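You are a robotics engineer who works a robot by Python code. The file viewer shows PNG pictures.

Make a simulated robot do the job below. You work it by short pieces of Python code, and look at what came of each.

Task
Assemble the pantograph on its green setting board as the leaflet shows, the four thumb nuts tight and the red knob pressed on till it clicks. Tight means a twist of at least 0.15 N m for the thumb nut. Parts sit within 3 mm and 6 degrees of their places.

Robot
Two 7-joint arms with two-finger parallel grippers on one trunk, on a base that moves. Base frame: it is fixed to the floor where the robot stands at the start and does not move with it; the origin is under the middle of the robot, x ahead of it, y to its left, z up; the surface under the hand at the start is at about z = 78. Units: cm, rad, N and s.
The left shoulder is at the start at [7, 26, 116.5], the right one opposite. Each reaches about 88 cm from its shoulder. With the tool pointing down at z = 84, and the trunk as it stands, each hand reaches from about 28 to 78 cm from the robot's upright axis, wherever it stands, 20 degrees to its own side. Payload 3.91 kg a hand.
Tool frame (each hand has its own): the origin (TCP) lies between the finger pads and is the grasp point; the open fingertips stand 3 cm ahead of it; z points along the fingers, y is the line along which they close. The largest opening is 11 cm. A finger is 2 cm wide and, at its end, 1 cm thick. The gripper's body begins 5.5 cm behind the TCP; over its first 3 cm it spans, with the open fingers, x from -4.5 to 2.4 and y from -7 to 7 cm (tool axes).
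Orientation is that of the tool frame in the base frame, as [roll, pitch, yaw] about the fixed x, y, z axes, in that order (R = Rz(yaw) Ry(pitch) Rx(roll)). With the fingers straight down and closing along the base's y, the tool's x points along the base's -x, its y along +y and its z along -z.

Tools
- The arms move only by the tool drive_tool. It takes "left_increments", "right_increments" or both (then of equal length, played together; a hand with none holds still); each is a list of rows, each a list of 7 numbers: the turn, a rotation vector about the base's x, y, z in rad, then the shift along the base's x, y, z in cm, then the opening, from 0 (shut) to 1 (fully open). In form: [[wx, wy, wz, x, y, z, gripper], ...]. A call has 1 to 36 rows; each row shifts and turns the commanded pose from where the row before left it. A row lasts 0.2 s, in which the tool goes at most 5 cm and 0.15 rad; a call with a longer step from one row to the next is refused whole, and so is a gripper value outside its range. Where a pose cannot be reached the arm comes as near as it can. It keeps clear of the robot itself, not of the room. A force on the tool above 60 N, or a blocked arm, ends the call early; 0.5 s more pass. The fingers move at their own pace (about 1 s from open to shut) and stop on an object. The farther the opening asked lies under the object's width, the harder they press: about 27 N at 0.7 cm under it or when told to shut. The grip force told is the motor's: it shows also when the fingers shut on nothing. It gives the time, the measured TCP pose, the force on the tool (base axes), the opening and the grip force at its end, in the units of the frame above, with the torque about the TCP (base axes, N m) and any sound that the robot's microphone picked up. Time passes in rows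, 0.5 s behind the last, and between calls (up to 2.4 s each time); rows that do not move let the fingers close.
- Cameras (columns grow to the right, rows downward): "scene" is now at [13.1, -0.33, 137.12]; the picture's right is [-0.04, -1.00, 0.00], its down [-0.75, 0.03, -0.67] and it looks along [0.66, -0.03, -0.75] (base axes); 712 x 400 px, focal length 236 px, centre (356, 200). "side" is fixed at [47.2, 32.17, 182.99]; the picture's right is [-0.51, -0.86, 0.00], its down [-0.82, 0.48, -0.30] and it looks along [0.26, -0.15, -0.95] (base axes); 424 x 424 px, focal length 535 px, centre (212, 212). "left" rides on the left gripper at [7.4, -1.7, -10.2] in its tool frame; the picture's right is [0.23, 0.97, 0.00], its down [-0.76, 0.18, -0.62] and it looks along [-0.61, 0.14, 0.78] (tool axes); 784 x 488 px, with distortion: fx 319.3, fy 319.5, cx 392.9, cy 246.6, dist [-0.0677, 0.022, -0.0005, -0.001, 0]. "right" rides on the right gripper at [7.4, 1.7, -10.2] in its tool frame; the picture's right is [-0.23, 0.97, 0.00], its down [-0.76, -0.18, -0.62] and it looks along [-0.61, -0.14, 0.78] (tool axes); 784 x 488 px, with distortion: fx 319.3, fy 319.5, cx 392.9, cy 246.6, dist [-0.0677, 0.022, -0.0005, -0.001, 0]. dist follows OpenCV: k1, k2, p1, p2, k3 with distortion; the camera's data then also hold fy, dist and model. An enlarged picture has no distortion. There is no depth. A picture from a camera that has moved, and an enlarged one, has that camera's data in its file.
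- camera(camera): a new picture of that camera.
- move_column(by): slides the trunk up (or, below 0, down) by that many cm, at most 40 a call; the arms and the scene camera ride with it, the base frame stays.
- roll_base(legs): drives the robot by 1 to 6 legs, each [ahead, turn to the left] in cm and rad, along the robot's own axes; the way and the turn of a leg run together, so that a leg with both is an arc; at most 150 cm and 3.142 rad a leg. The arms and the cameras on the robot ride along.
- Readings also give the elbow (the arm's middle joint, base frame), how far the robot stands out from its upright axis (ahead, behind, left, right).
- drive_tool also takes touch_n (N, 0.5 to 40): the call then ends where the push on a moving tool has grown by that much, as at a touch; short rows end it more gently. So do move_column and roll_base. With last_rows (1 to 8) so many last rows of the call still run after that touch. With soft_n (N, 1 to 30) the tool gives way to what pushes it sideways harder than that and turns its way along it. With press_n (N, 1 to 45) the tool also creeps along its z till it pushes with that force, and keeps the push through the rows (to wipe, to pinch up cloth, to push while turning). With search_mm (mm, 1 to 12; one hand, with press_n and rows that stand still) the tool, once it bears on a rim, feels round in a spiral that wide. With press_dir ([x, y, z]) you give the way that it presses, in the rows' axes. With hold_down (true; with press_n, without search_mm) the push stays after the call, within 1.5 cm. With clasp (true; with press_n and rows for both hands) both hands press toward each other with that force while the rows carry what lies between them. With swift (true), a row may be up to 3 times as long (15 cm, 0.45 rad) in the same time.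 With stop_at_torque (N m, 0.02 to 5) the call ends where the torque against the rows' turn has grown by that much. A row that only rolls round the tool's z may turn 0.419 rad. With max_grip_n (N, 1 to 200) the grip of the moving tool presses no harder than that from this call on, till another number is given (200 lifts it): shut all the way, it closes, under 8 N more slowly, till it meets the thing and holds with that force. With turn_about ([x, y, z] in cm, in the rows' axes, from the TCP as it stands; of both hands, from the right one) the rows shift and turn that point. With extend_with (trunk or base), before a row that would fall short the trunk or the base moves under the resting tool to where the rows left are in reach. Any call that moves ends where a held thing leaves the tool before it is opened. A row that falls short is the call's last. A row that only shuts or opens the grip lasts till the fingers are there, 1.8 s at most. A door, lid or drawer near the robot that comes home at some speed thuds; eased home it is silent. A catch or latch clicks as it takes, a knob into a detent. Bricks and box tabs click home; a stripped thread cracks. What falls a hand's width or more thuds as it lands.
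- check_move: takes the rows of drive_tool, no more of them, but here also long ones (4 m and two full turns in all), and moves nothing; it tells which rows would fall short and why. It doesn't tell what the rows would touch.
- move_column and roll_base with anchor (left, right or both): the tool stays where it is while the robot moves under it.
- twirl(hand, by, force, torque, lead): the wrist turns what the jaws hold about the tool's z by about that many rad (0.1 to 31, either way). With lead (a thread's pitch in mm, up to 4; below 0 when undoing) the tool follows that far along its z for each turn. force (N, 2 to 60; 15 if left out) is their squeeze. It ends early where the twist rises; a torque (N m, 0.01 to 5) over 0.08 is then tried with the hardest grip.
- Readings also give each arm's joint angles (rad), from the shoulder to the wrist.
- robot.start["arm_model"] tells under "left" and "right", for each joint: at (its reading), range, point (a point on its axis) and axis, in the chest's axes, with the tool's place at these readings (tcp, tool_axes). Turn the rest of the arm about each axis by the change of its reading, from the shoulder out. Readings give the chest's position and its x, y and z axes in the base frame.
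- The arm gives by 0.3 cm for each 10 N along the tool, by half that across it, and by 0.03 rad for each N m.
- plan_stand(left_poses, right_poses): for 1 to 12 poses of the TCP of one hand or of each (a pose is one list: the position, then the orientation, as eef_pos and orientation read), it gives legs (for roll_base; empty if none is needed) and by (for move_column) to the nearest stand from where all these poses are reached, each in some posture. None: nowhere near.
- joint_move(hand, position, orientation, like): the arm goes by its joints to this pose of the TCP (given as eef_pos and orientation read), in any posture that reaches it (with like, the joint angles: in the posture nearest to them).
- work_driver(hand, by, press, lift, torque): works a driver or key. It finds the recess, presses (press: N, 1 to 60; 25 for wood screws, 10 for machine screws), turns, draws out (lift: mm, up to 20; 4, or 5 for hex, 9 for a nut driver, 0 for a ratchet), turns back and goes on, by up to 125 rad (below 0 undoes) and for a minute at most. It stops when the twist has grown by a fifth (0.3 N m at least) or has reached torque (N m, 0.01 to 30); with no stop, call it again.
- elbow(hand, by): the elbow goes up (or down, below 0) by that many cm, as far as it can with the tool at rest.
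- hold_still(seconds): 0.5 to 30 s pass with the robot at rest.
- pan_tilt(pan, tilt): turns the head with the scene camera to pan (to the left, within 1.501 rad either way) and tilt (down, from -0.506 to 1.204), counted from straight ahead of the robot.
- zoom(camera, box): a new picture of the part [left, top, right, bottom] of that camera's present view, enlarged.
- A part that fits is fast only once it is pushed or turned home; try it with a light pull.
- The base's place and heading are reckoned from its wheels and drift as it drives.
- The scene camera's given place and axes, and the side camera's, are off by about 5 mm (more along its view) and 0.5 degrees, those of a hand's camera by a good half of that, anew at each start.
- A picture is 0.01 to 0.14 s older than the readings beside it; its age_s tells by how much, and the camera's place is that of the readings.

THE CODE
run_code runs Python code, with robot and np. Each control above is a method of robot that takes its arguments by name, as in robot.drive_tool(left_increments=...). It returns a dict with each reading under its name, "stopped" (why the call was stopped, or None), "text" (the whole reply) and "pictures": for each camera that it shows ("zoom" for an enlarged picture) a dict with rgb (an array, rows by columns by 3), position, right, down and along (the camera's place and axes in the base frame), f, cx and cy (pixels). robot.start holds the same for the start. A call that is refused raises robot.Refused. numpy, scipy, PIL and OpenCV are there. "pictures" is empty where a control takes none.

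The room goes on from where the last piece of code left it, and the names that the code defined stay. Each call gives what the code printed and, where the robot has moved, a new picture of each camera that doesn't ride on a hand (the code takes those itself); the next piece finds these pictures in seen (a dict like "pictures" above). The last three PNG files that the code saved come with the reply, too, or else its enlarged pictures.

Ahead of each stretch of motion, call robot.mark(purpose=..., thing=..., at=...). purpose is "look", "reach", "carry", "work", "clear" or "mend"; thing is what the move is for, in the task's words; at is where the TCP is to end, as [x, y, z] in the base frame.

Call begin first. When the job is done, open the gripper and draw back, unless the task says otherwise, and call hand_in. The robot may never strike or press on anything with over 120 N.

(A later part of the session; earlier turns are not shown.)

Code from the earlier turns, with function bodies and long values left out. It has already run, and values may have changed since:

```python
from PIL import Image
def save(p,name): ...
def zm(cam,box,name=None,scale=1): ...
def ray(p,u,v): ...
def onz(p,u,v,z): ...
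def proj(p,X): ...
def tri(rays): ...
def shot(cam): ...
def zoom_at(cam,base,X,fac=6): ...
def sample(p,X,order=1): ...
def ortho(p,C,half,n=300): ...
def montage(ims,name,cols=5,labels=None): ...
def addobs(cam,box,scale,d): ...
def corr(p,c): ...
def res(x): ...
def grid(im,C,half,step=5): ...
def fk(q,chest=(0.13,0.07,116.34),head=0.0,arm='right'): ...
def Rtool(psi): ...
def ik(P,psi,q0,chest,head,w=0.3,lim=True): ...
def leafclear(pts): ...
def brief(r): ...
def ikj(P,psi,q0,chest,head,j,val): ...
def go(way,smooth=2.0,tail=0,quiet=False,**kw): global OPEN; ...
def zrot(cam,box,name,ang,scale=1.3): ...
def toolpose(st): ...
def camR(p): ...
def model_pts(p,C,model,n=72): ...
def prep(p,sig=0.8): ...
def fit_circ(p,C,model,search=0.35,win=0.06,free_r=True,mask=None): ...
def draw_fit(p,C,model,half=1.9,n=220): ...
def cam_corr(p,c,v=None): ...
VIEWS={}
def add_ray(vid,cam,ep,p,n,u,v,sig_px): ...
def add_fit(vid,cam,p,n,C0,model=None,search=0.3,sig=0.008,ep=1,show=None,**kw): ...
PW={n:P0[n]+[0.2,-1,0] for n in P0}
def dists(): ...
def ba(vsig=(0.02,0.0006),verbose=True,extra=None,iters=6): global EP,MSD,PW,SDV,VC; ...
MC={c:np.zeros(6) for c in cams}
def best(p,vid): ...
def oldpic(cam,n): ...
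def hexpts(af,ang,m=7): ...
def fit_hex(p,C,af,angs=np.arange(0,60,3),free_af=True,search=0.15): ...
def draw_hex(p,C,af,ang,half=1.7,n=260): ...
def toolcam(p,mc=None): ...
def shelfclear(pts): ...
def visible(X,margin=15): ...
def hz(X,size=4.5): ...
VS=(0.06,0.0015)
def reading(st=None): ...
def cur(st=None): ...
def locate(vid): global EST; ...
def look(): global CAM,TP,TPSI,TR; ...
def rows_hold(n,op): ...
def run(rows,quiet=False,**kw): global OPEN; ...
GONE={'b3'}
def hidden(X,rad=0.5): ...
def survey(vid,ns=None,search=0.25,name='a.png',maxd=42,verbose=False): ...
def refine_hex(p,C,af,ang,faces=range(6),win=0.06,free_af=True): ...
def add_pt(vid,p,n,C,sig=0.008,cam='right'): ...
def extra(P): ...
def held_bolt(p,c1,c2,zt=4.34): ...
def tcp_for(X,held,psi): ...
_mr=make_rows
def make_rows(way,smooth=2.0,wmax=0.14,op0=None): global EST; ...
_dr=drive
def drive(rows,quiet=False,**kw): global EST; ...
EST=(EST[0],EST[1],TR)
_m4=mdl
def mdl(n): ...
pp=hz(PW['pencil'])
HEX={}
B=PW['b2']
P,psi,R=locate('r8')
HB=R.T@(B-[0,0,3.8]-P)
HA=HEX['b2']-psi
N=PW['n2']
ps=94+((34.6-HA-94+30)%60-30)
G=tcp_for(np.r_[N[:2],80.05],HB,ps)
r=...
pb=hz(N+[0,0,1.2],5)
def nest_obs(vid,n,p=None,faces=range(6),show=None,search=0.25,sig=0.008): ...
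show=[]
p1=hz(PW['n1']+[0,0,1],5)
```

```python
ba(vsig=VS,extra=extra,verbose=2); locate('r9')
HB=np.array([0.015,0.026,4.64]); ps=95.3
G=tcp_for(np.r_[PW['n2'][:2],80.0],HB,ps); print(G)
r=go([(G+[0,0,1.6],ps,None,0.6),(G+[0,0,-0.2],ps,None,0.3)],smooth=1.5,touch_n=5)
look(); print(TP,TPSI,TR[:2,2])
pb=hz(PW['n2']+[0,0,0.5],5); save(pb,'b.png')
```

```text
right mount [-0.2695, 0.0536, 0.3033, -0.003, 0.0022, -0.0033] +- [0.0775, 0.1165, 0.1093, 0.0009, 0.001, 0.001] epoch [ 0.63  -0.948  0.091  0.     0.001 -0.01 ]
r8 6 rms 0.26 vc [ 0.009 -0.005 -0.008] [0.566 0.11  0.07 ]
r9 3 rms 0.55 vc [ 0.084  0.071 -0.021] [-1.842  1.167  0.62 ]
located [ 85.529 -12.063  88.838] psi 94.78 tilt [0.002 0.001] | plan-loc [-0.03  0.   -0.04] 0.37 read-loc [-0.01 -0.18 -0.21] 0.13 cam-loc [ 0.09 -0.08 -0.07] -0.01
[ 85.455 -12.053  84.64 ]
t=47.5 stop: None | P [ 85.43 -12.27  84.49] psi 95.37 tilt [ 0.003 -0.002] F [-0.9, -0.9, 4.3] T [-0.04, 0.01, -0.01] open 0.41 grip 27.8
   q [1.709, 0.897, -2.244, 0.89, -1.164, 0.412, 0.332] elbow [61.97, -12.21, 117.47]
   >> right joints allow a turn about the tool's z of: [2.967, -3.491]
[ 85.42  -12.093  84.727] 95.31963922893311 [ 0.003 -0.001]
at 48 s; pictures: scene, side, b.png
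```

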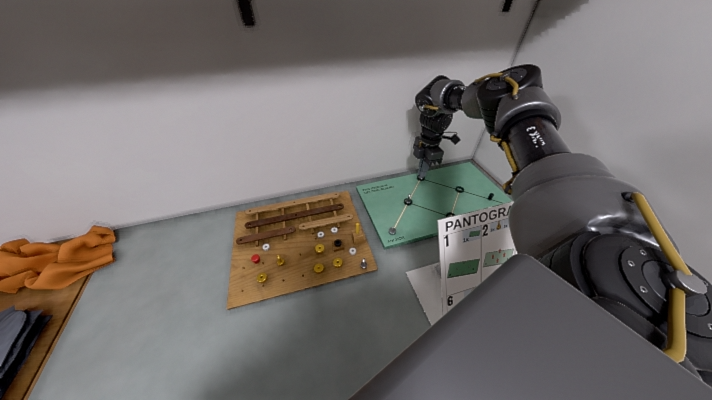

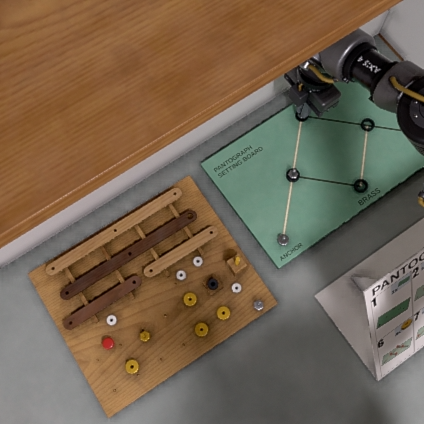

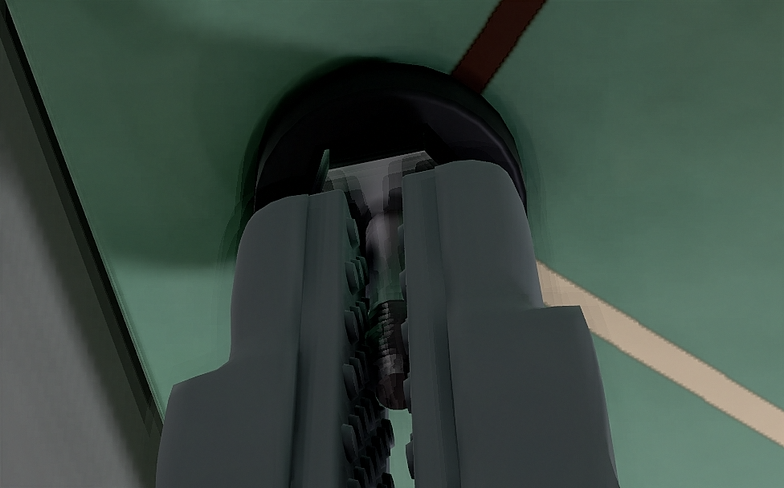

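```python
def hover_pick_bolt(n,vid,label):
    global pb
    look(); Z=survey(vid,name=None); show=[]
    pb=hz(PW[n]-[0,0,1.5])
    if n!='bb': print(add_fit(vid,'right',pb,n,PW[n],search=0.25,show=show))
    ba(vsig=VS,extra=extra,verbose=1); locate(vid)
    q=best(pb,vid); C,a,af,e=refine_hex(q,PW[n]-[0,0,2.92],1.66,HEX[n]); print(n,PW[n],C-PW[n],a,af,e); show.append((draw_hex(q,C,af,a),n))
    montage([s[0] for s in show],'c.png'); save(CAM,'a.png'); save(pb,'b.png'); return C,a
P=EST[0]+[0,0,0]; B=PW['b1']
robot.mark(purpose='clear',thing='steel bolt in the far nest',at=[P[0],P[1],89])
run(rows_hold(1,1.8),quiet=True)
robot.mark(purpose='reach',thing='third steel bolt',at=[B[0],B[1],83.6])
r=go([((P[0],P[1],89.5),95,None,2.5),((80,-7,91.5),95,None,4),((B[0]+2,B[1]-2,91.5),94,None,4.5),((B[0],B[1],90.5),94,None,3),((B[0],B[1],88),94,None,2)],smooth=2.5)
hover_pick_bolt('b1','r10','')
```

```text
t=52.2 stop: None | P [55.68 16.81 88.05] psi 94.46 tilt [-0.004 -0.003] F [0.2, 0.3, -0.2] T [0.0, -0.01, 0.0] open 1.85 grip 0.0
   q [1.827, 0.649, -2.016, 2.398, -1.227, -0.063, 1.988] elbow [64.59, -3.09, 122.64]
   >> right joints allow a turn about the tool's z of: [0.873, -4.887]
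(array([55.92 , 17.106, 82.809]), array([0.198]), 0.0007297177707283841)
right mount [-0.2619, 0.0522, 0.3056, -0.0027, 0.002, -0.003] +- [0.0772, 0.1163, 0.1091, 0.0008, 0.001, 0.001] epoch [ 0.635 -0.943  0.094  0.     0.001 -0.01 ]
r10 8 rms 0.70 vc [ 0.023 -0.042 -0.06 ] [ 1.222 -0.737  1.43 ]
located [55.826 16.973 88.123] psi 94.32 tilt [-0.006 -0.003] | plan-loc [ 0.04  0.03 -0.12] -0.32 read-loc [-0.15 -0.16 -0.07] 0.13 cam-loc [ 0.03  0.08 -0.01] 0.09
b1 [55.879 17.007 82.828] [ 0.04 -0.01 -2.92] 58.041996595031534 1.6372303766312157 0.0010179705979594831
at 52 s; pictures: scene, side, c.png, a.png, b.png
```

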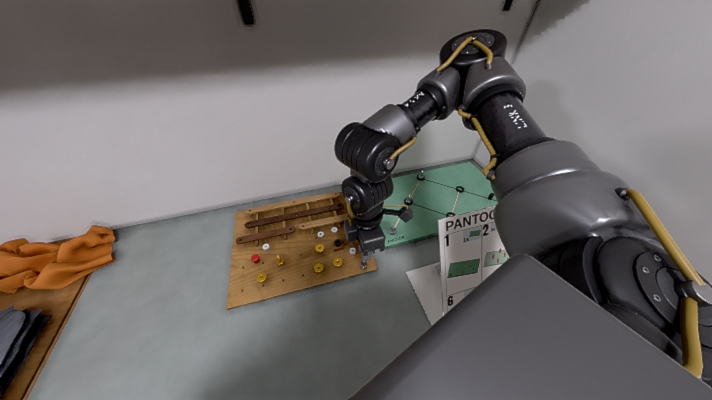

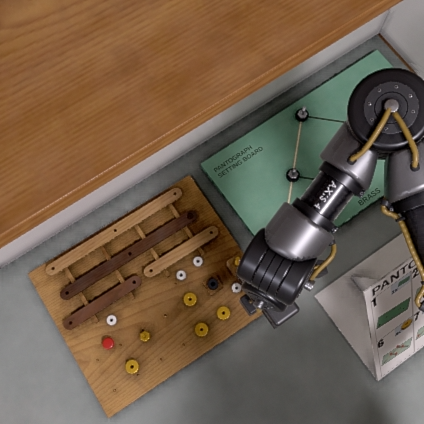

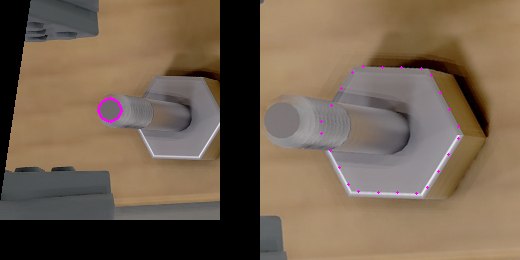

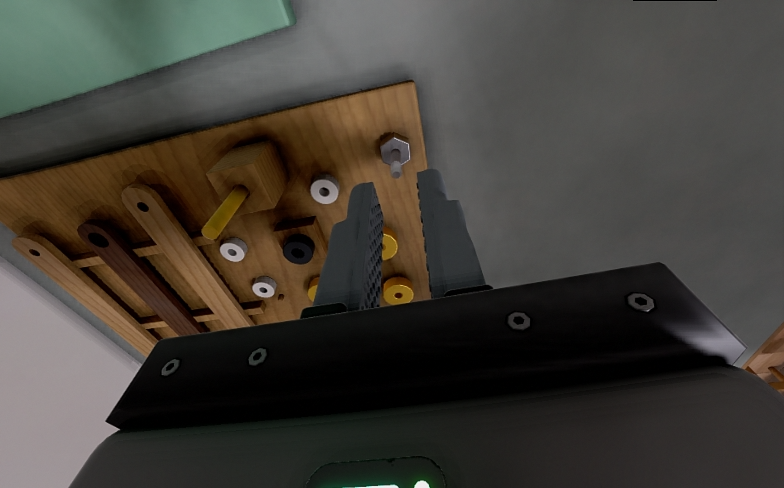

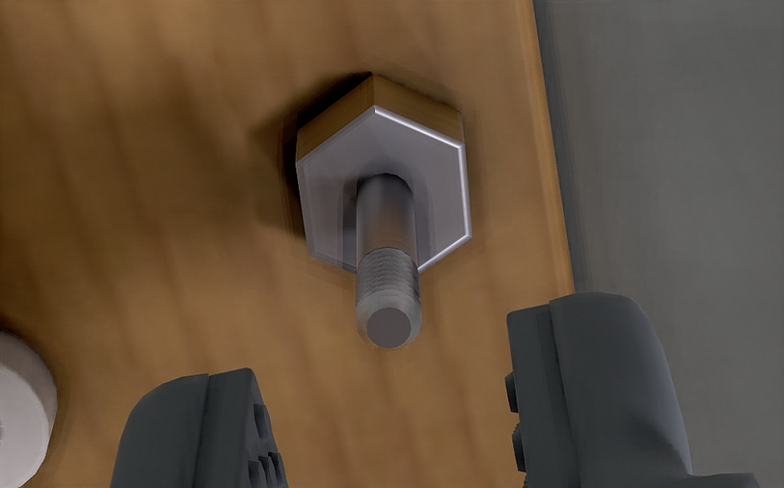

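```python
def grab_bolt(n,vid,z=83.65):
    global HB,HA
    B=PW[n]; assert np.linalg.norm(B[:2]-EST[0][:2])<0.4
    r=run(np.r_[make_rows([((B[0],B[1],z),EST[1],1.6,2.0)],2),rows_hold(1,1.6),rows_hold(1,0)])
    assert 0.3<r['right_opening']<0.7
    GONE.add(n); look(); Z=survey(vid,name=None); ba(vsig=VS,extra=extra,verbose=1); P,psi,R=locate(vid)
    HB=R.T@(B-[0,0,3.82]-P); HA=HEX[n]-psi; print('held',HB,HA%60); HB[1]=0.025
    return P,psi
HEX['b1']=58.0
robot.mark(purpose='reach',thing='third steel bolt',at=[55.88,17.0,83.65])
P,psi=grab_bolt('b1','r11')
N=PW['n3']; ps=70+((34.65-HA-70+30)%60-30); G=tcp_for(np.r_[N[:2],80.0],HB,ps); print(G,ps)
robot.mark(purpose='carry',thing='steel bolt into the right nest',at=G.tolist())
r=go([((P[0],P[1],88),psi,None,2.5),((60,11,91.5),90,None,3.5),((G[0]-1.5,G[1]+3,92),ps,None,4.5),((G[0],G[1],91),ps,None,3),((G[0],G[1],88.9),ps,None,1.5)],smooth=2.5)
save(look(),'a.png')
pb=hz(N+[0,0,1.2],5); Image.fromarray(pb['rgb']).resize((1568,976),Image.LANCZOS).save('b.png')
```

```text
t=54.3 stop: None | P [55.86 16.83 83.41] psi 94.46 tilt [ 0.001 -0.001] F [-0.3, -0.1, -0.6] T [0.01, 0.0, -0.02] open 0.43 grip 26.8
   q [1.714, 0.634, -2.066, 2.337, -1.19, -0.192, 1.934] elbow [65.09, -2.4, 119.02]
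   >> right joints allow a turn about the tool's z of: [1.047, -4.887]
right mount [-0.2603, 0.0496, 0.3058, -0.0024, 0.0021, -0.0027] +- [0.077, 0.1163, 0.109, 0.0008, 0.001, 0.001] epoch [ 0.632 -0.944  0.093  0.     0.001 -0.01 ]
r11 5 rms 0.64 vc [-0.036 -0.035 -0.039] [1.215 1.167 0.215]
located [55.886 17.018 83.502] psi 94.26 tilt [ 0.    -0.001] | plan-loc [-0.01 -0.01  0.15] 0.06 read-loc [-0.03 -0.19 -0.09] 0.20 cam-loc [-0.01  0.07  0.  ] -0.03
held [0.006 0.009 4.494] 23.73968752157967
[ 76.493 -22.84   84.494] 70.91031247842034
t=58.0 stop: None | P [ 76.43 -22.94  88.93] psi 70.97 tilt [ 0.002 -0.005] F [0.1, -0.3, 0.4] T [-0.02, -0.01, 0.0] open 0.43 grip 26.6
   q [1.993, 1.272, -2.264, 1.199, -1.344, 0.213, 0.616] elbow [53.03, -23.59, 120.12]
   >> right joints allow a turn about the tool's z of: [2.443, -3.665]
at 58 s; pictures: scene, side, a.png, b.png
```

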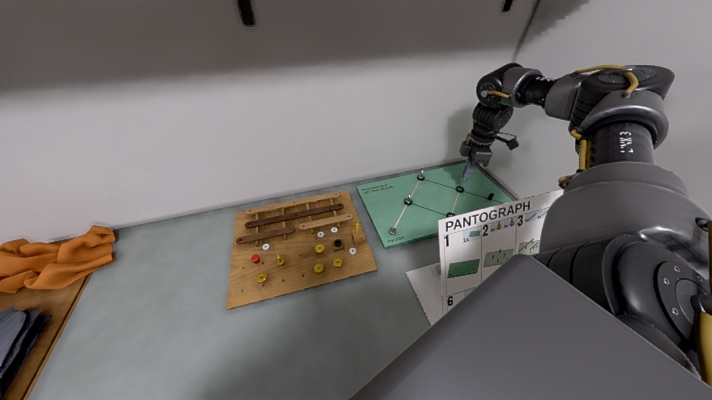

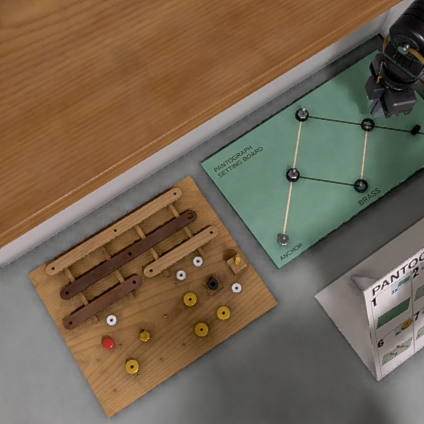

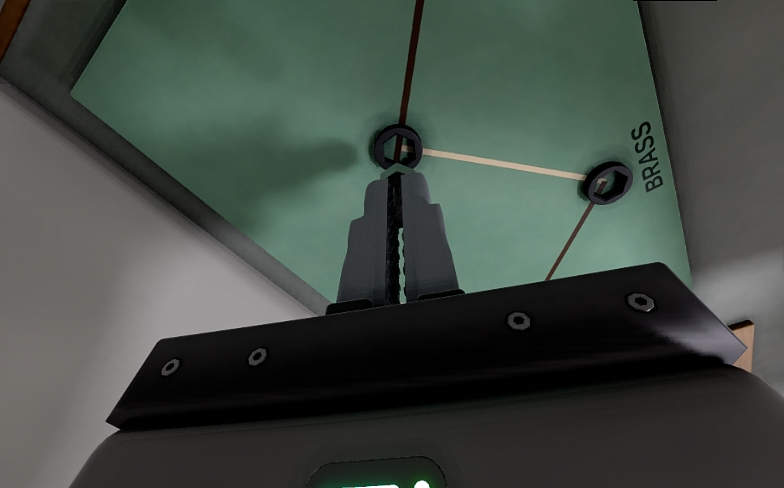

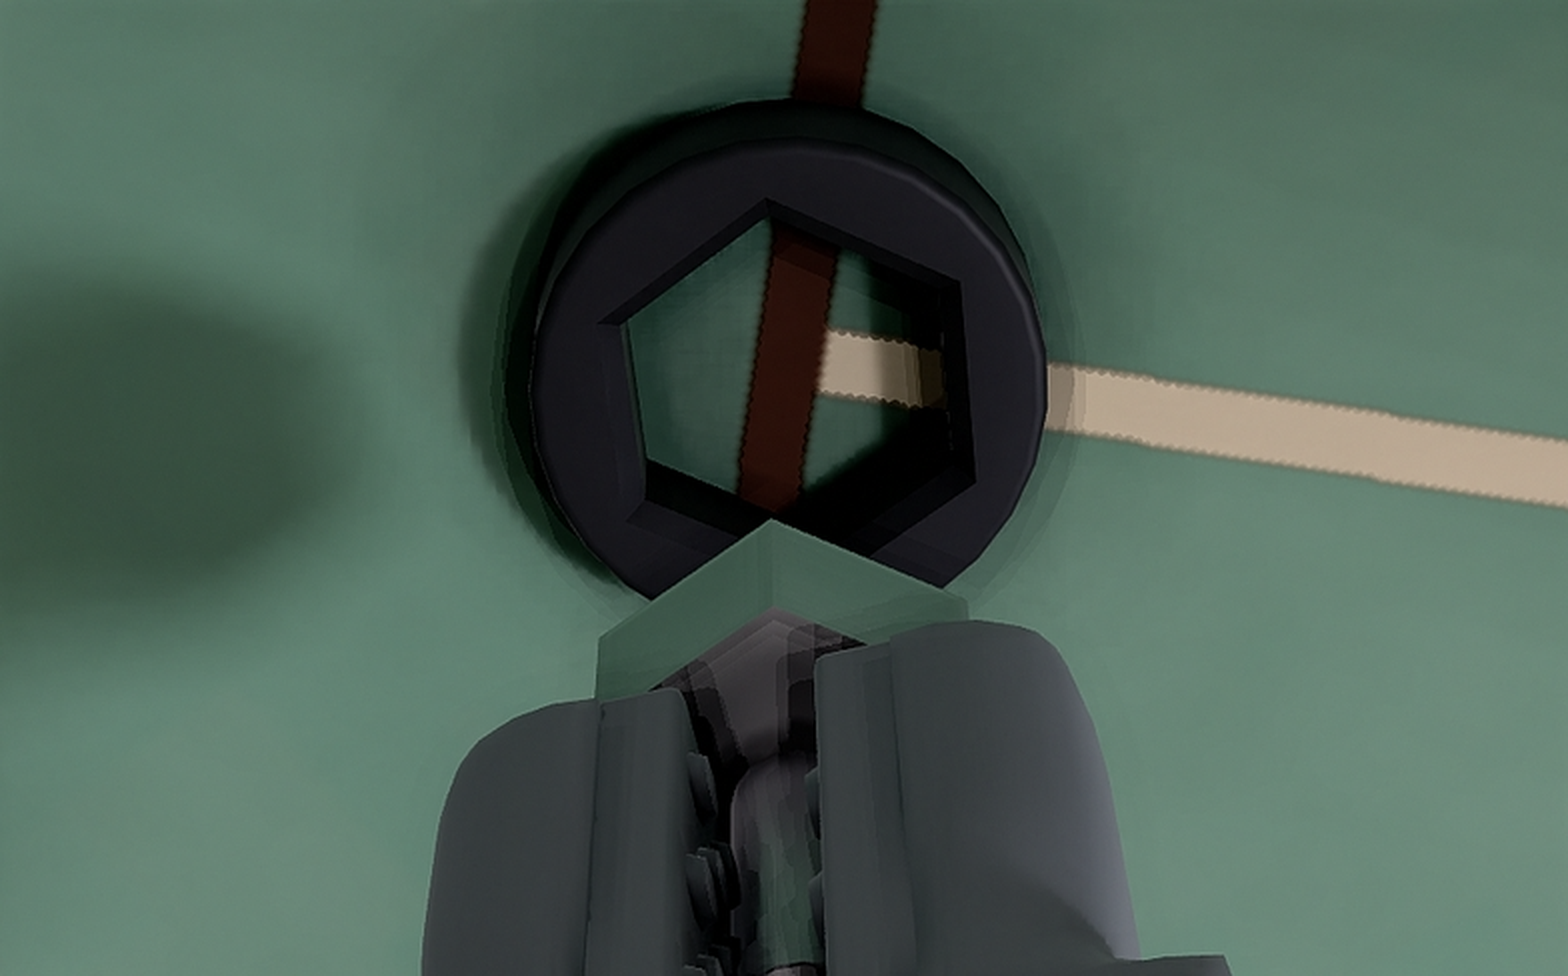

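```python
show=[]
nest_obs('r12','n3',pb,[0,2,3,4,5],show); nest_obs('r12','nb',None,range(6),show)
hb=held_bolt(pb,(772/2,519/2),(965/2,602/2),4.49); print(hb,held_bolt(pb,(599/2,637/2),(772/2,519/2),4.49))
montage([s[0] for s in show],'a.png')
ba(vsig=VS,extra=extra,verbose=2); locate('r12')
HB=hb[0]; assert np.linalg.norm(HB[:2])<0.12
ps=70+((34.65-hb[1]-70+30)%60-30); assert abs(ps-70.9)<2
G=tcp_for(np.r_[PW['n3'][:2],80.0],HB,ps); print(G,ps); assert np.linalg.norm(G[:2]-EST[0][:2])<0.35
r=go([(G+[0,0,1.6],ps,None,0.6),(G+[0,0,-0.15],ps,None,0.3)],smooth=1.5,touch_n=5)
look(); print(TP,TPSI,TR[:2,2])
pb=hz(PW['n3']+[0,0,0.5],5); save(pb,'b.png')
```

```text
n3 [-0.044  0.018] ang 34.72 af 2.004 e 0.0006
nb [-0.086  0.05 ] ang 34.68 af 1.989 e 0.0052
(array([-0.009,  0.027,  4.49 ]), np.float64(-37.23981217712451), np.float64(0.9752887721913126)) (array([-0.011,  0.034,  4.49 ]), np.float64(23.062362163011695), np.float64(0.9815608699209308))
right mount [-0.2499, 0.0629, 0.307, -0.0024, 0.0018, -0.0026] +- [0.0717, 0.1132, 0.1082, 0.0008, 0.0009, 0.0009] epoch [ 0.611 -0.933  0.096  0.     0.001 -0.01 ]
r11 5 rms 0.65 vc [-0.034 -0.033 -0.041] [1.198 1.192 0.235]
r12 2 rms 0.08 vc [-0.018 -0.013  0.045] [ 0.055 -0.682 -0.06 ]
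located [ 76.485 -22.864  88.957] psi 70.81 tilt [ 0.002 -0.003] | plan-loc [ 0.01  0.02 -0.06] 0.10 read-loc [-0.06 -0.08 -0.03] 0.16 cam-loc [-0.03 -0.    0.04] 0.02
[ 76.47  -22.846  84.49 ] 71.88981217712451
t=61.3 stop: stopped in row 13 (right hand): the force on the tool changed by as much as was asked; the commanded pose now lies on the row's line, as far along as the tool got | P [ 76.45 -22.91  84.45] psi 72.00 tilt [ 0.004 -0.003] F [-0.4, 0.1, 0.7] T [0.0, -0.02, 0.02] open 0.43 grip 26.9
   q [1.857, 1.264, -2.257, 1.189, -1.215, 0.227, 0.628] elbow [53.78, -23.06, 118.16]
   >> right joints allow a turn about the tool's z of: [2.443, -3.665]
   >> stopped in row 13 (right hand): the force on the tool changed by as much as was asked; the commanded pose now lies on the row's line, as far along as the tool got
[ 76.388 -22.759  84.471] 71.79564608651425 [ 0.003 -0.002]
at 61 s; pictures: scene, side, a.png, b.png
```

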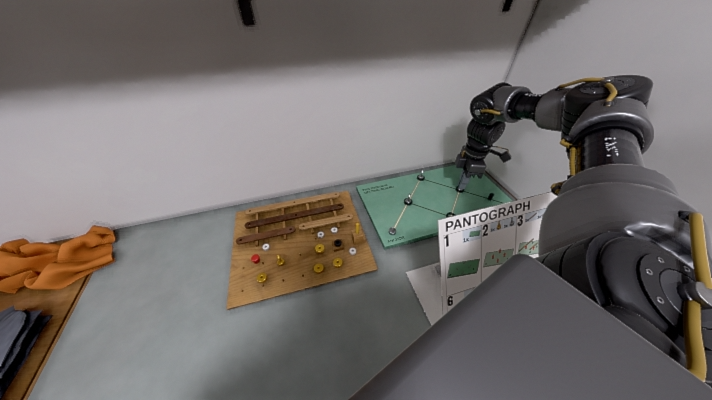

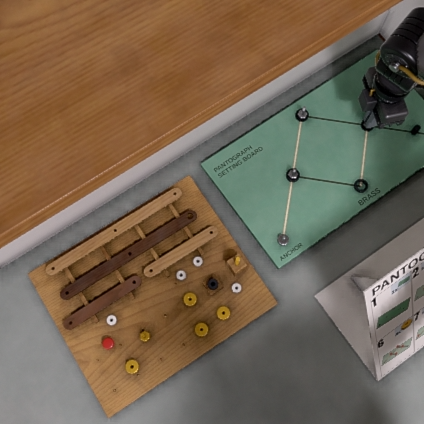

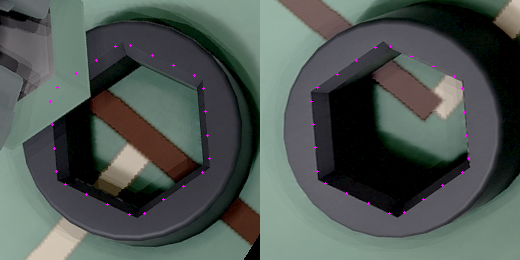

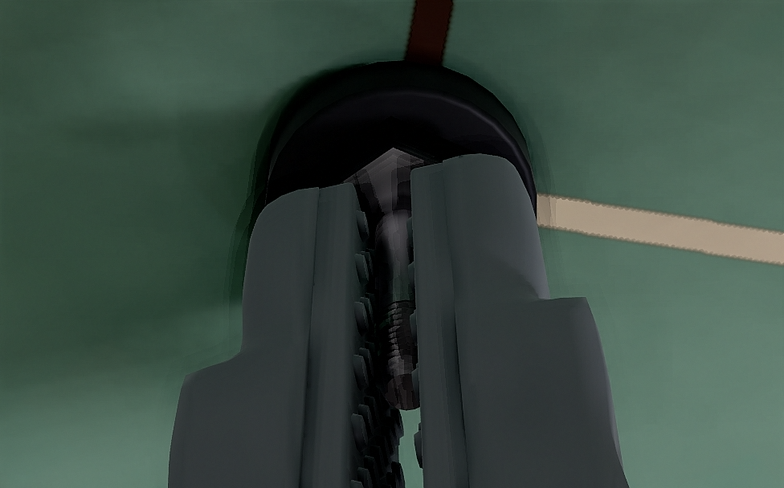

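```python
P=EST[0]; B=PW['bb']; HEX['bb']=3.0
robot.mark(purpose='clear',thing='steel bolt in the right nest',at=[P[0],P[1],89])
run(rows_hold(1,1.8),quiet=True)
robot.mark(purpose='reach',thing='brass bolt',at=[B[0],B[1],83.6])
r=go([((P[0],P[1],89),72,None,2.5),((75,-16,92),75,None,4),((B[0]+1,B[1]-4,92),98,None,4.7),((B[0],B[1],90.5),98,None,3),((B[0],B[1],88),98,None,2)],smooth=2.5)
C,a=hover_pick_bolt('bb','r13','')
```

```text
t=66.4 stop: None | P [61.59 38.69 88.02] psi 97.95 tilt [0.001 0.003] F [0.5, -0.9, -0.3] T [0.01, 0.0, -0.01] open 1.82 grip 0.1
   q [1.78, 0.131, -1.965, 1.679, -1.182, 0.166, 1.775] elbow [63.24, 16.09, 122.84]
   >> right joints allow a turn about the tool's z of: [1.222, -4.887]
right mount [-0.2572, 0.0587, 0.3028, -0.0025, 0.0021, -0.0027] +- [0.0711, 0.1131, 0.108, 0.0007, 0.0009, 0.0009] epoch [ 0.616 -0.941  0.093  0.     0.001 -0.01 ]
r13 7 rms 0.26 vc [-0.062  0.06  -0.008] [-0.737 -0.239  0.558]
located [61.659 38.677 88.051] psi 97.91 tilt [0.001 0.004] | plan-loc [ 0.03 -0.04 -0.05] 0.09 read-loc [-0.07  0.01 -0.03] 0.04 cam-loc [-0.07 -0.04 -0.05] 0.03
bb [61.676 38.627 82.831] [ 0.012  0.005 -2.92 ] 3.4574402713991534 1.703455235941392 0.0009384537451187016
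at 66 s; pictures: scene, side, c.png, a.png, b.png
```

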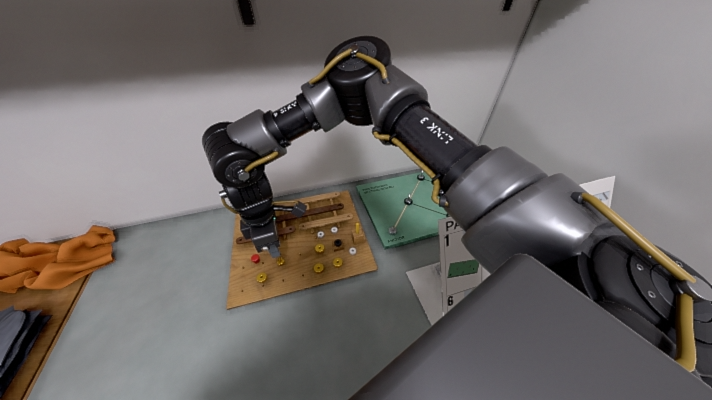

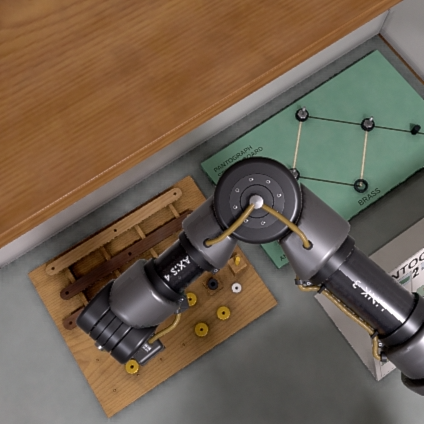

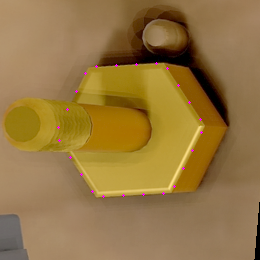

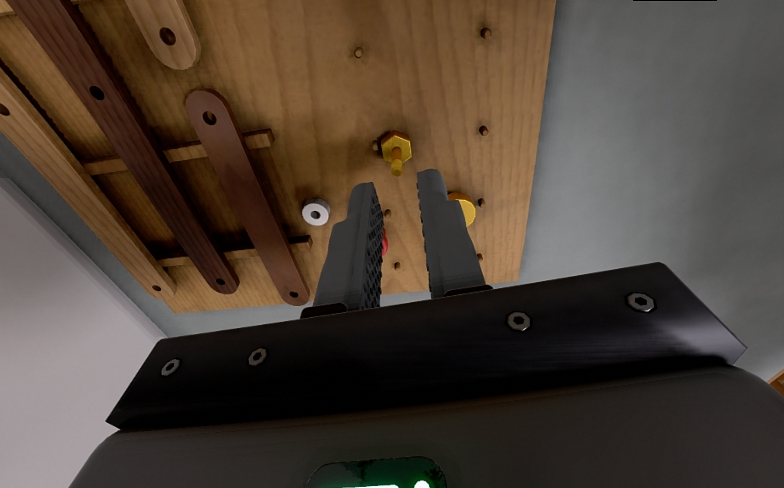

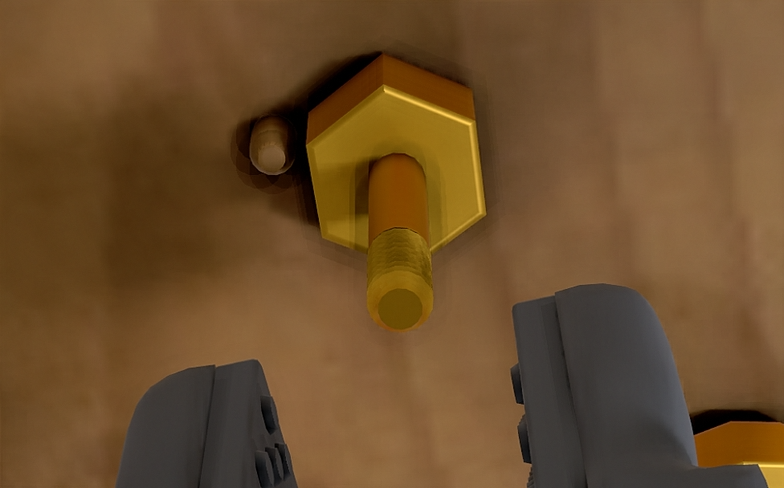

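```python
HEX['bb']=3.4
robot.mark(purpose='reach',thing='brass bolt',at=[61.68,38.63,83.65])
P,psi=grab_bolt('bb','r14')
N=PW['nb']; ps=70+((34.65-HA-70+30)%60-30); G=tcp_for(np.r_[N[:2],80.0],HB,ps); print(G,ps)
robot.mark(purpose='carry',thing='brass bolt into the BRASS nest',at=G.tolist())
r=go([((P[0],P[1],88),psi,None,2.5),((63,29,93.2),94,None,4),((66,8,93.2),82,None,4.6),((G[0],G[1]+2.5,92),ps,None,4.5),((G[0],G[1],91),ps,None,3),((G[0],G[1],88.9),ps,None,1.5)],smooth=2.5)
save(look(),'a.png')
pb=hz(N+[0,0,1.2],5); Image.fromarray(pb['rgb']).resize((1568,976),Image.LANCZOS).save('b.png')
```

```text
t=68.4 stop: None | P [61.64 38.75 83.42] psi 98.01 tilt [-0.002  0.001] F [0.2, -0.2, 0.1] T [-0.04, 0.0, -0.02] open 0.41 grip 26.9
   q [1.693, 0.115, -2.0, 1.628, -1.148, 0.099, 1.744] elbow [63.71, 17.09, 119.52]
   >> right joints allow a turn about the tool's z of: [1.222, -4.887]
right mount [-0.2578, 0.0639, 0.2993, -0.0023, 0.0021, -0.0027] +- [0.0707, 0.113, 0.1079, 0.0007, 0.0008, 0.0008] epoch [ 0.621 -0.942  0.087  0.     0.001 -0.01 ]
r14 4 rms 0.32 vc [ 0.019  0.101 -0.095] [0.352 0.755 0.083]
located [61.706 38.733 83.589] psi 97.93 tilt [-0.001  0.002] | plan-loc [-0.03 -0.11  0.06] -0.02 read-loc [-0.07  0.02 -0.17] 0.08 cam-loc [ 0.03 -0.02 -0.13] -0.02
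held [0.109 0.041 4.578] 25.470173059658578
[ 65.926 -13.589  84.578] 69.17982694034143
t=72.5 stop: None | P [ 65.91 -13.84  88.8 ] psi 69.53 tilt [ 0.005 -0.003] F [0.7, 0.1, -0.4] T [0.0, 0.0, 0.01] open 0.41 grip 27.2
   q [2.365, 1.452, -2.484, 1.92, -1.426, 0.035, 1.161] elbow [47.53, -27.94, 118.89]
   >> right joints allow a turn about the tool's z of: [1.745, -4.014]
at 73 s; pictures: scene, side, a.png, b.png
```

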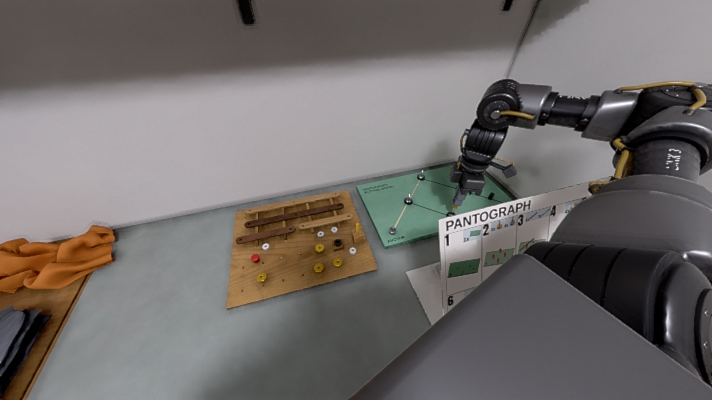

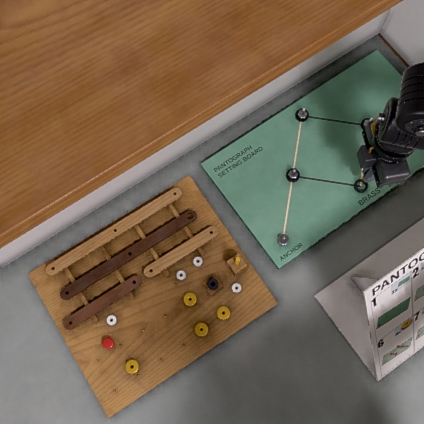

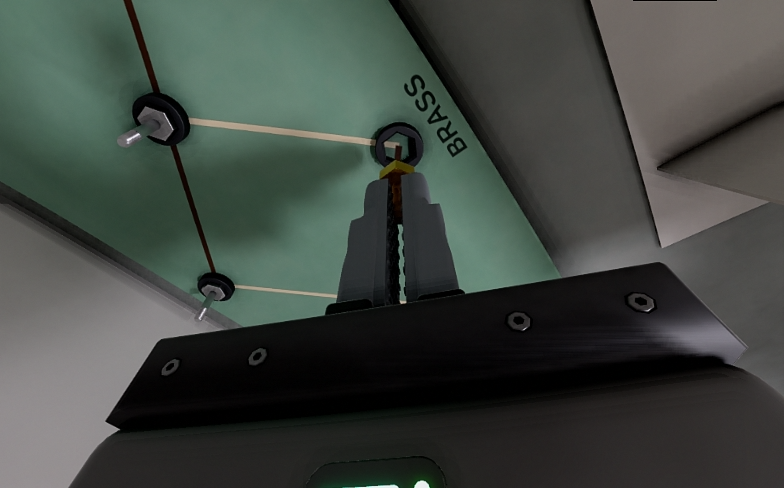

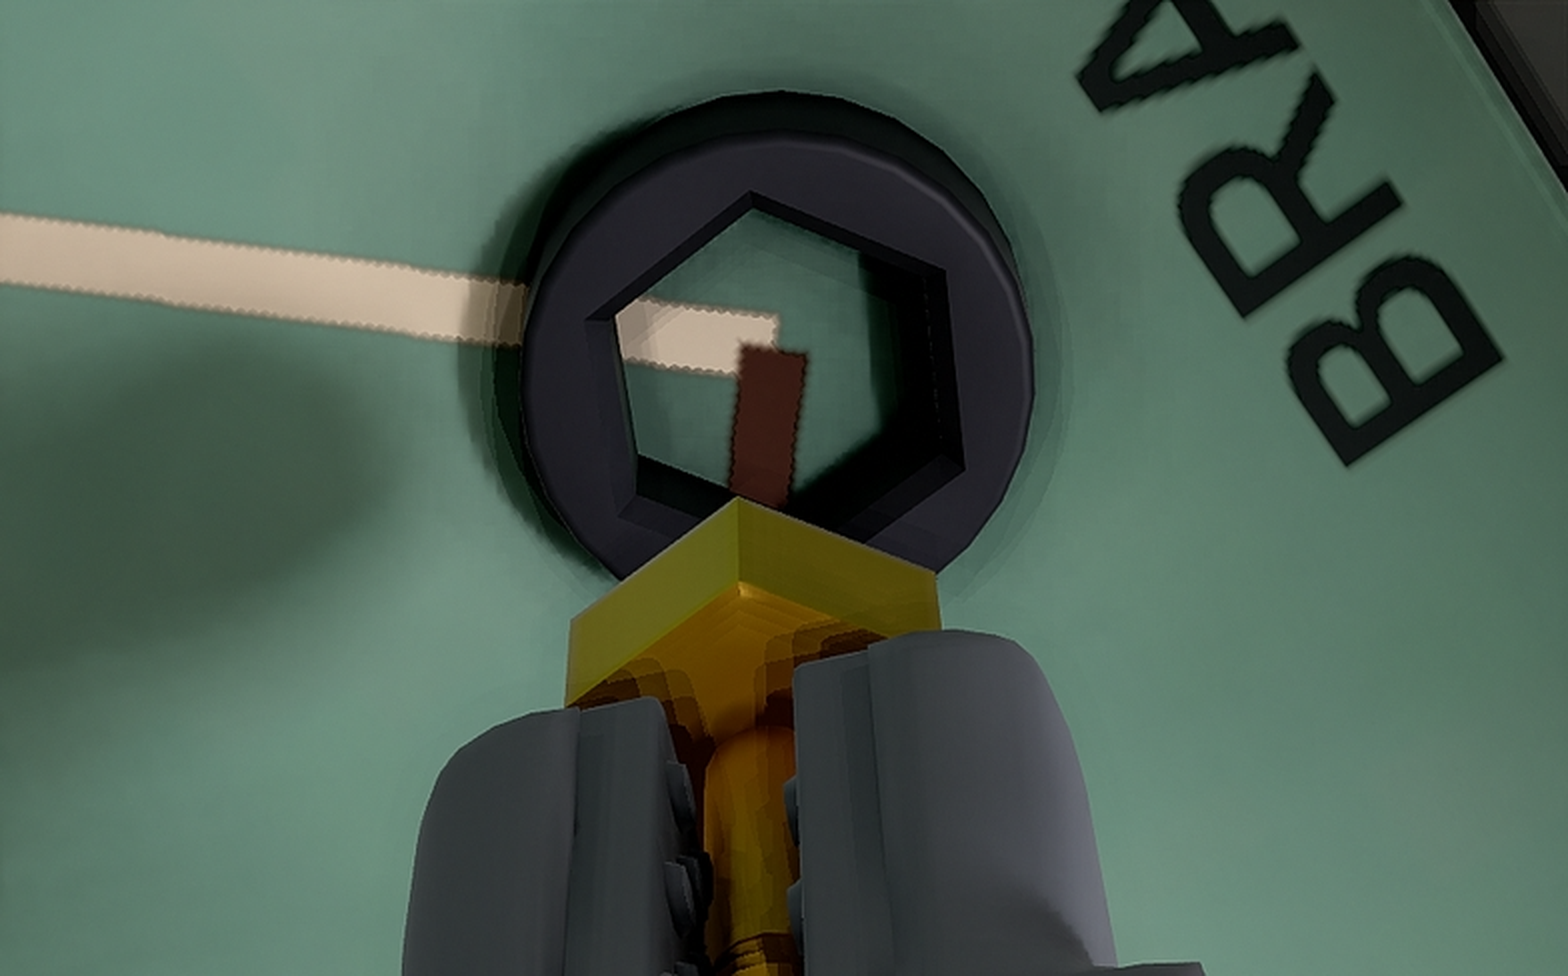

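```python
show=[]
nest_obs('r15','nb',pb,[0,2,3,4,5],show)
for n in ('n1','n2','n3','nb'): PW['t_'+n]=np.r_[PW[n][:2],83.83]
for n in ('t_n3','t_n2'):
    p=hz(PW[n],3); print(add_fit('r15','right',p,n,PW[n],search=0.25,show=show,sig=0.012))
_e=extra
def extra(P):
    r=_e(P)
    for n in ('n1','n2','n3','nb'):
        if 't_'+n in P: r+=list((P['t_'+n]-P[n])[:2]/0.03)+[(P['t_'+n][2]-P['t_n3'][2])/0.01]
    r.append((P['t_n3'][2]-P['n3'][2]-3.08)/0.05)
    return r
hb=held_bolt(pb,(738/2,497/2),(935/2,573/2),4.58); print(hb,held_bolt(pb,(571/2,621/2),(738/2,497/2),4.58))
montage([s[0] for s in show],'a.png')
ba(vsig=VS,extra=extra,verbose=2); locate('r15'); print([PW[n] for n in('n2','t_n2','n3','t_n3')])
HB=hb[0]; assert np.linalg.norm(HB[:2])<0.2
ps=70+((34.65-hb[1]-70+30)%60-30); assert abs(ps-69.2)<2.5
G=tcp_for(np.r_[PW['nb'][:2],80.0],HB,ps); print(G,ps); assert np.linalg.norm(G[:2]-EST[0][:2])<0.35
r=go([(G+[0,0,1.6],ps,None,0.6),(G+[0,0,-0.15],ps,None,0.3)],smooth=1.5,touch_n=5)
look(); print(TP,TPSI,TR[:2,2])
pb=hz(PW['nb']+[0,0,0.5],5); save(pb,'b.png')
```

```text
nb [0.022 0.034] ang 34.55 af 2.000 e 0.0030
(array([ 76.511, -22.885,  83.83 ]), array([0.198]), 0.0010337754596885323)
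(array([ 85.161, -12.197,  83.83 ]), array([0.2]), 0.014334794258058763)
(array([0.096, 0.039, 4.58 ]), np.float64(-34.88823531834802), np.float64(0.981821727143361)) (array([0.096, 0.04 , 4.58 ]), np.float64(25.188474376127342), np.float64(0.9832051664938812))
right mount [-0.28, 0.0411, 0.2932, -0.003, 0.0019, -0.0031] +- [0.0667, 0.1108, 0.1073, 0.0007, 0.0008, 0.0008] epoch [ 0.651 -0.933  0.088  0.     0.001 -0.01 ]
r14 4 rms 0.35 vc [ 0.016  0.106 -0.097] [0.677 0.931 0.143]
r15 3 rms 0.89 vc [ 0.013 -0.065  0.014] [-2.526 -0.318 -1.904]
located [ 65.949 -13.734  88.942] psi 69.54 tilt [ 0.006 -0.   ] | plan-loc [-0.02  0.14 -0.04] -0.36 read-loc [-0.04 -0.11 -0.14] -0.00 cam-loc [0.02 0.01 0.03] -0.07
[array([ 85.428, -12.078,  80.727]), array([ 85.371, -12.12 ,  83.743]), array([ 76.494, -22.854,  80.725]), array([ 76.579, -22.905,  83.755])]
[ 65.971 -13.616  84.58 ] 69.53823531834803
t=75.4 stop: stopped in row 11 (right hand): the force on the tool changed by as much as was asked; the commanded pose now lies on the row's line, as far along as the tool got | P [ 65.75 -13.74  84.98] psi 69.65 tilt [-0.006  0.001] F [0.4, -0.4, -0.3] T [-0.01, 0.0, 0.05] open 0.41 grip 27.4
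   q [2.012, 1.456, -2.239, 1.883, -1.34, -0.019, 1.14] elbow [47.73, -27.82, 117.25]
   >> right joints allow a turn about the tool's z of: [1.745, -4.014]
   >> stopped in row 11 (right hand): the force on the tool changed by as much as was asked; the commanded pose now lies on the row's line, as far along as the tool got
[ 65.906 -13.442  85.124] 69.55974188708481 [-0.004  0.002]
at 75 s; pictures: scene, side, a.png, b.png
```

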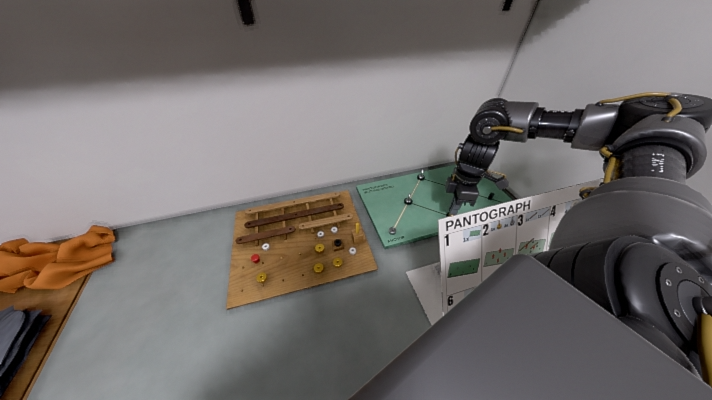

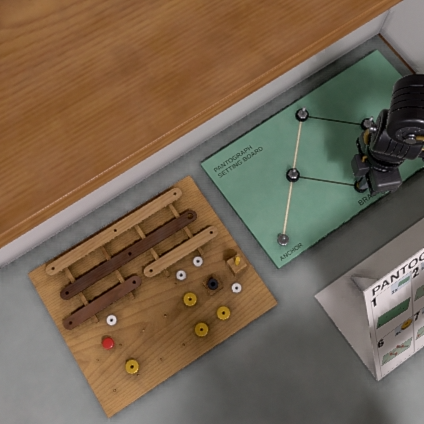

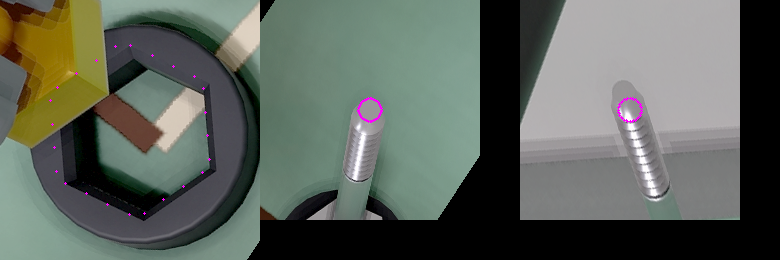

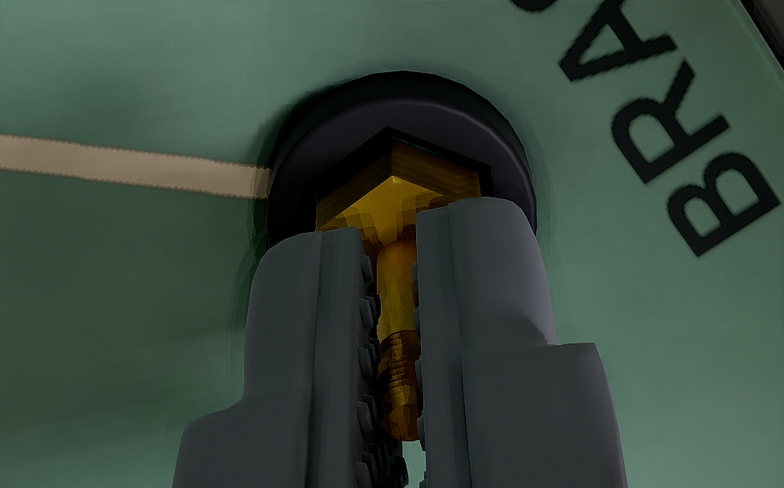

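```python
VIEWS['r15']['obs'].pop('t_n2'); VIEWS['r15']['obs']['t_n3']=(VIEWS['r15']['obs']['t_n3'][0],VIEWS['r15']['obs']['t_n3'][1])
show=[]
nest_obs('r16','nb',pb,[3,4],show)
p=hz(PW['t_n3'],3); print(add_fit('r16','right',p,'t_n3',PW['t_n3'],search=0.25,show=show,sig=0.012))
p=hz(PW['n3'],5); print(add_fit('r16','right',p,'n3',PW['n3'],model=[(1.41,-0.02,'far'),(1.41,-0.7,'near')],search=0.25,show=show,sig=0.02))
montage([s[0] for s in show],'a.png'); 
ba(vsig=VS,extra=extra,verbose=2); P,psi,R=locate('r16'); print([PW[n] for n in('nb','n3','t_n3')], 'head bottom',P+R@HB)
pz=hz(PW['nb']+[0,0,0.3],3); Image.fromarray(np.clip(255*(pz['rgb']/255.)**0.6,0,255).astype(np.uint8)).resize((1568,976),Image.LANCZOS).save('b.png')
```

```text
nb [-0.079  0.093] ang 34.78 af 1.980 e 0.0006
(array([ 76.67 , -22.768,  83.755]), array([0.202]), 0.0015562928027959269)
(array([ 76.435, -22.745,  80.725]), array([1.421, 1.441]), 0.003888739974018714)
right mount [-0.282, 0.0736, 0.3105, -0.0023, 0.002, -0.0027] +- [0.0641, 0.1096, 0.1072, 0.0007, 0.0008, 0.0008] epoch [ 0.631 -0.905  0.088  0.     0.001 -0.01 ]
r15 2 rms 0.72 vc [ 0.015 -0.001  0.02 ] [ 0.916  1.42  -3.594]
r16 3 rms 0.75 vc [-0.073 -0.051 -0.017] [-0.539 -1.289  2.075]
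located [ 65.954 -13.527  85.109] psi 69.42 tilt [-0.004  0.002] | plan-loc [-0.2  -0.21 -0.13] 0.23 read-loc [-0.2  -0.21 -0.13] 0.23 cam-loc [-0.05  0.09  0.01] 0.14
[array([ 65.883, -13.661,  80.736]), array([ 76.47 , -22.823,  80.728]), array([ 76.488, -22.818,  83.898])] head bottom [ 65.865 -13.593  80.53 ]
at 75 s; pictures: a.png, b.png
```

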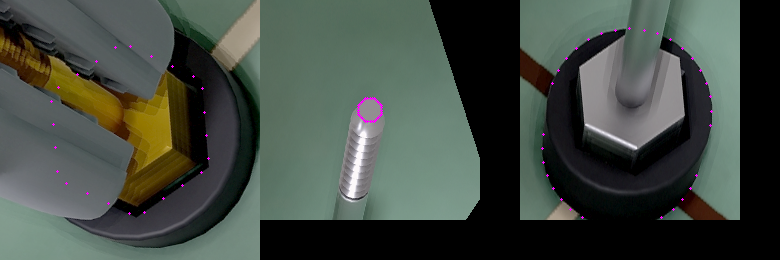

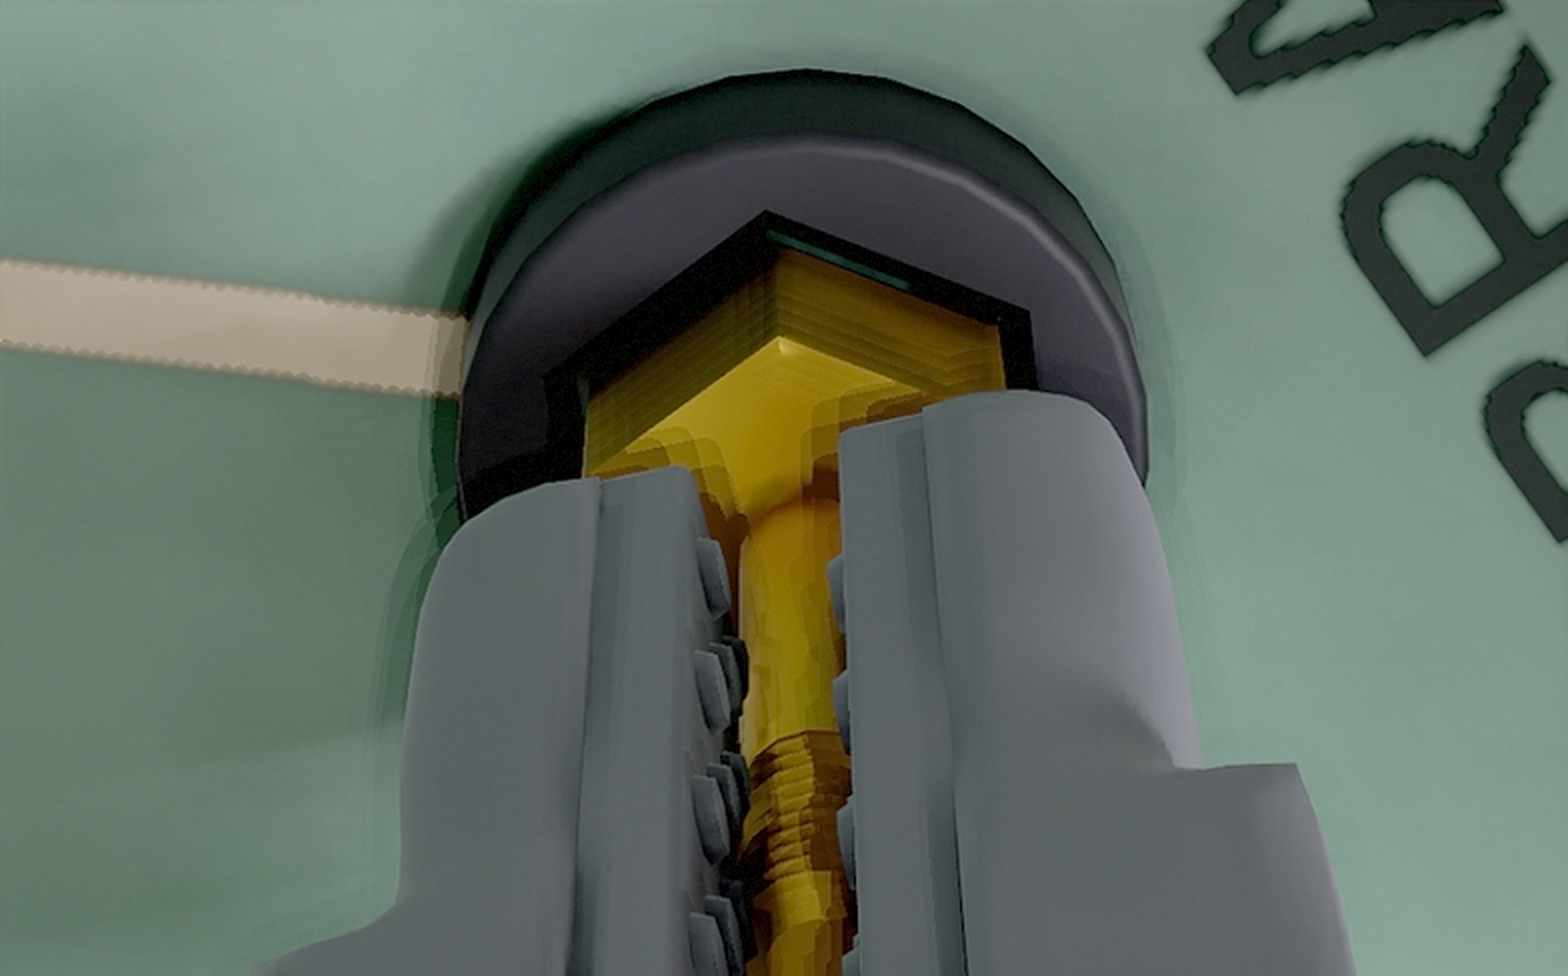

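```python
G=EST[0]+[0.02,-0.08,0]
EST=(EST[0],EST[1],Rtool(EST[1]))
r=go([(G+[0,0,-0.08],69.55,None,0.1),(G+[0,0,-0.7],69.55,None,0.25)],smooth=1,touch_n=8)
look(); print(TP,TPSI,TR[:2,2])
pz=hz(PW['nb']+[0,0,0.3],4); save(pz,'b.png')
```

```text
t=76.6 stop: None | P [ 65.86 -13.75  84.55] psi 69.65 tilt [-0.004  0.   ] F [0.6, -0.3, 4.3] T [-0.04, -0.01, 0.0] open 0.41 grip 27.0
   q [1.998, 1.452, -2.243, 1.878, -1.323, -0.024, 1.136] elbow [48.02, -27.7, 117.0]
   >> right joints allow a turn about the tool's z of: [1.745, -4.014]
[ 65.926 -13.478  84.578] 69.50439406352872 [-0.004  0.001]
at 77 s; pictures: scene, side, b.png
```

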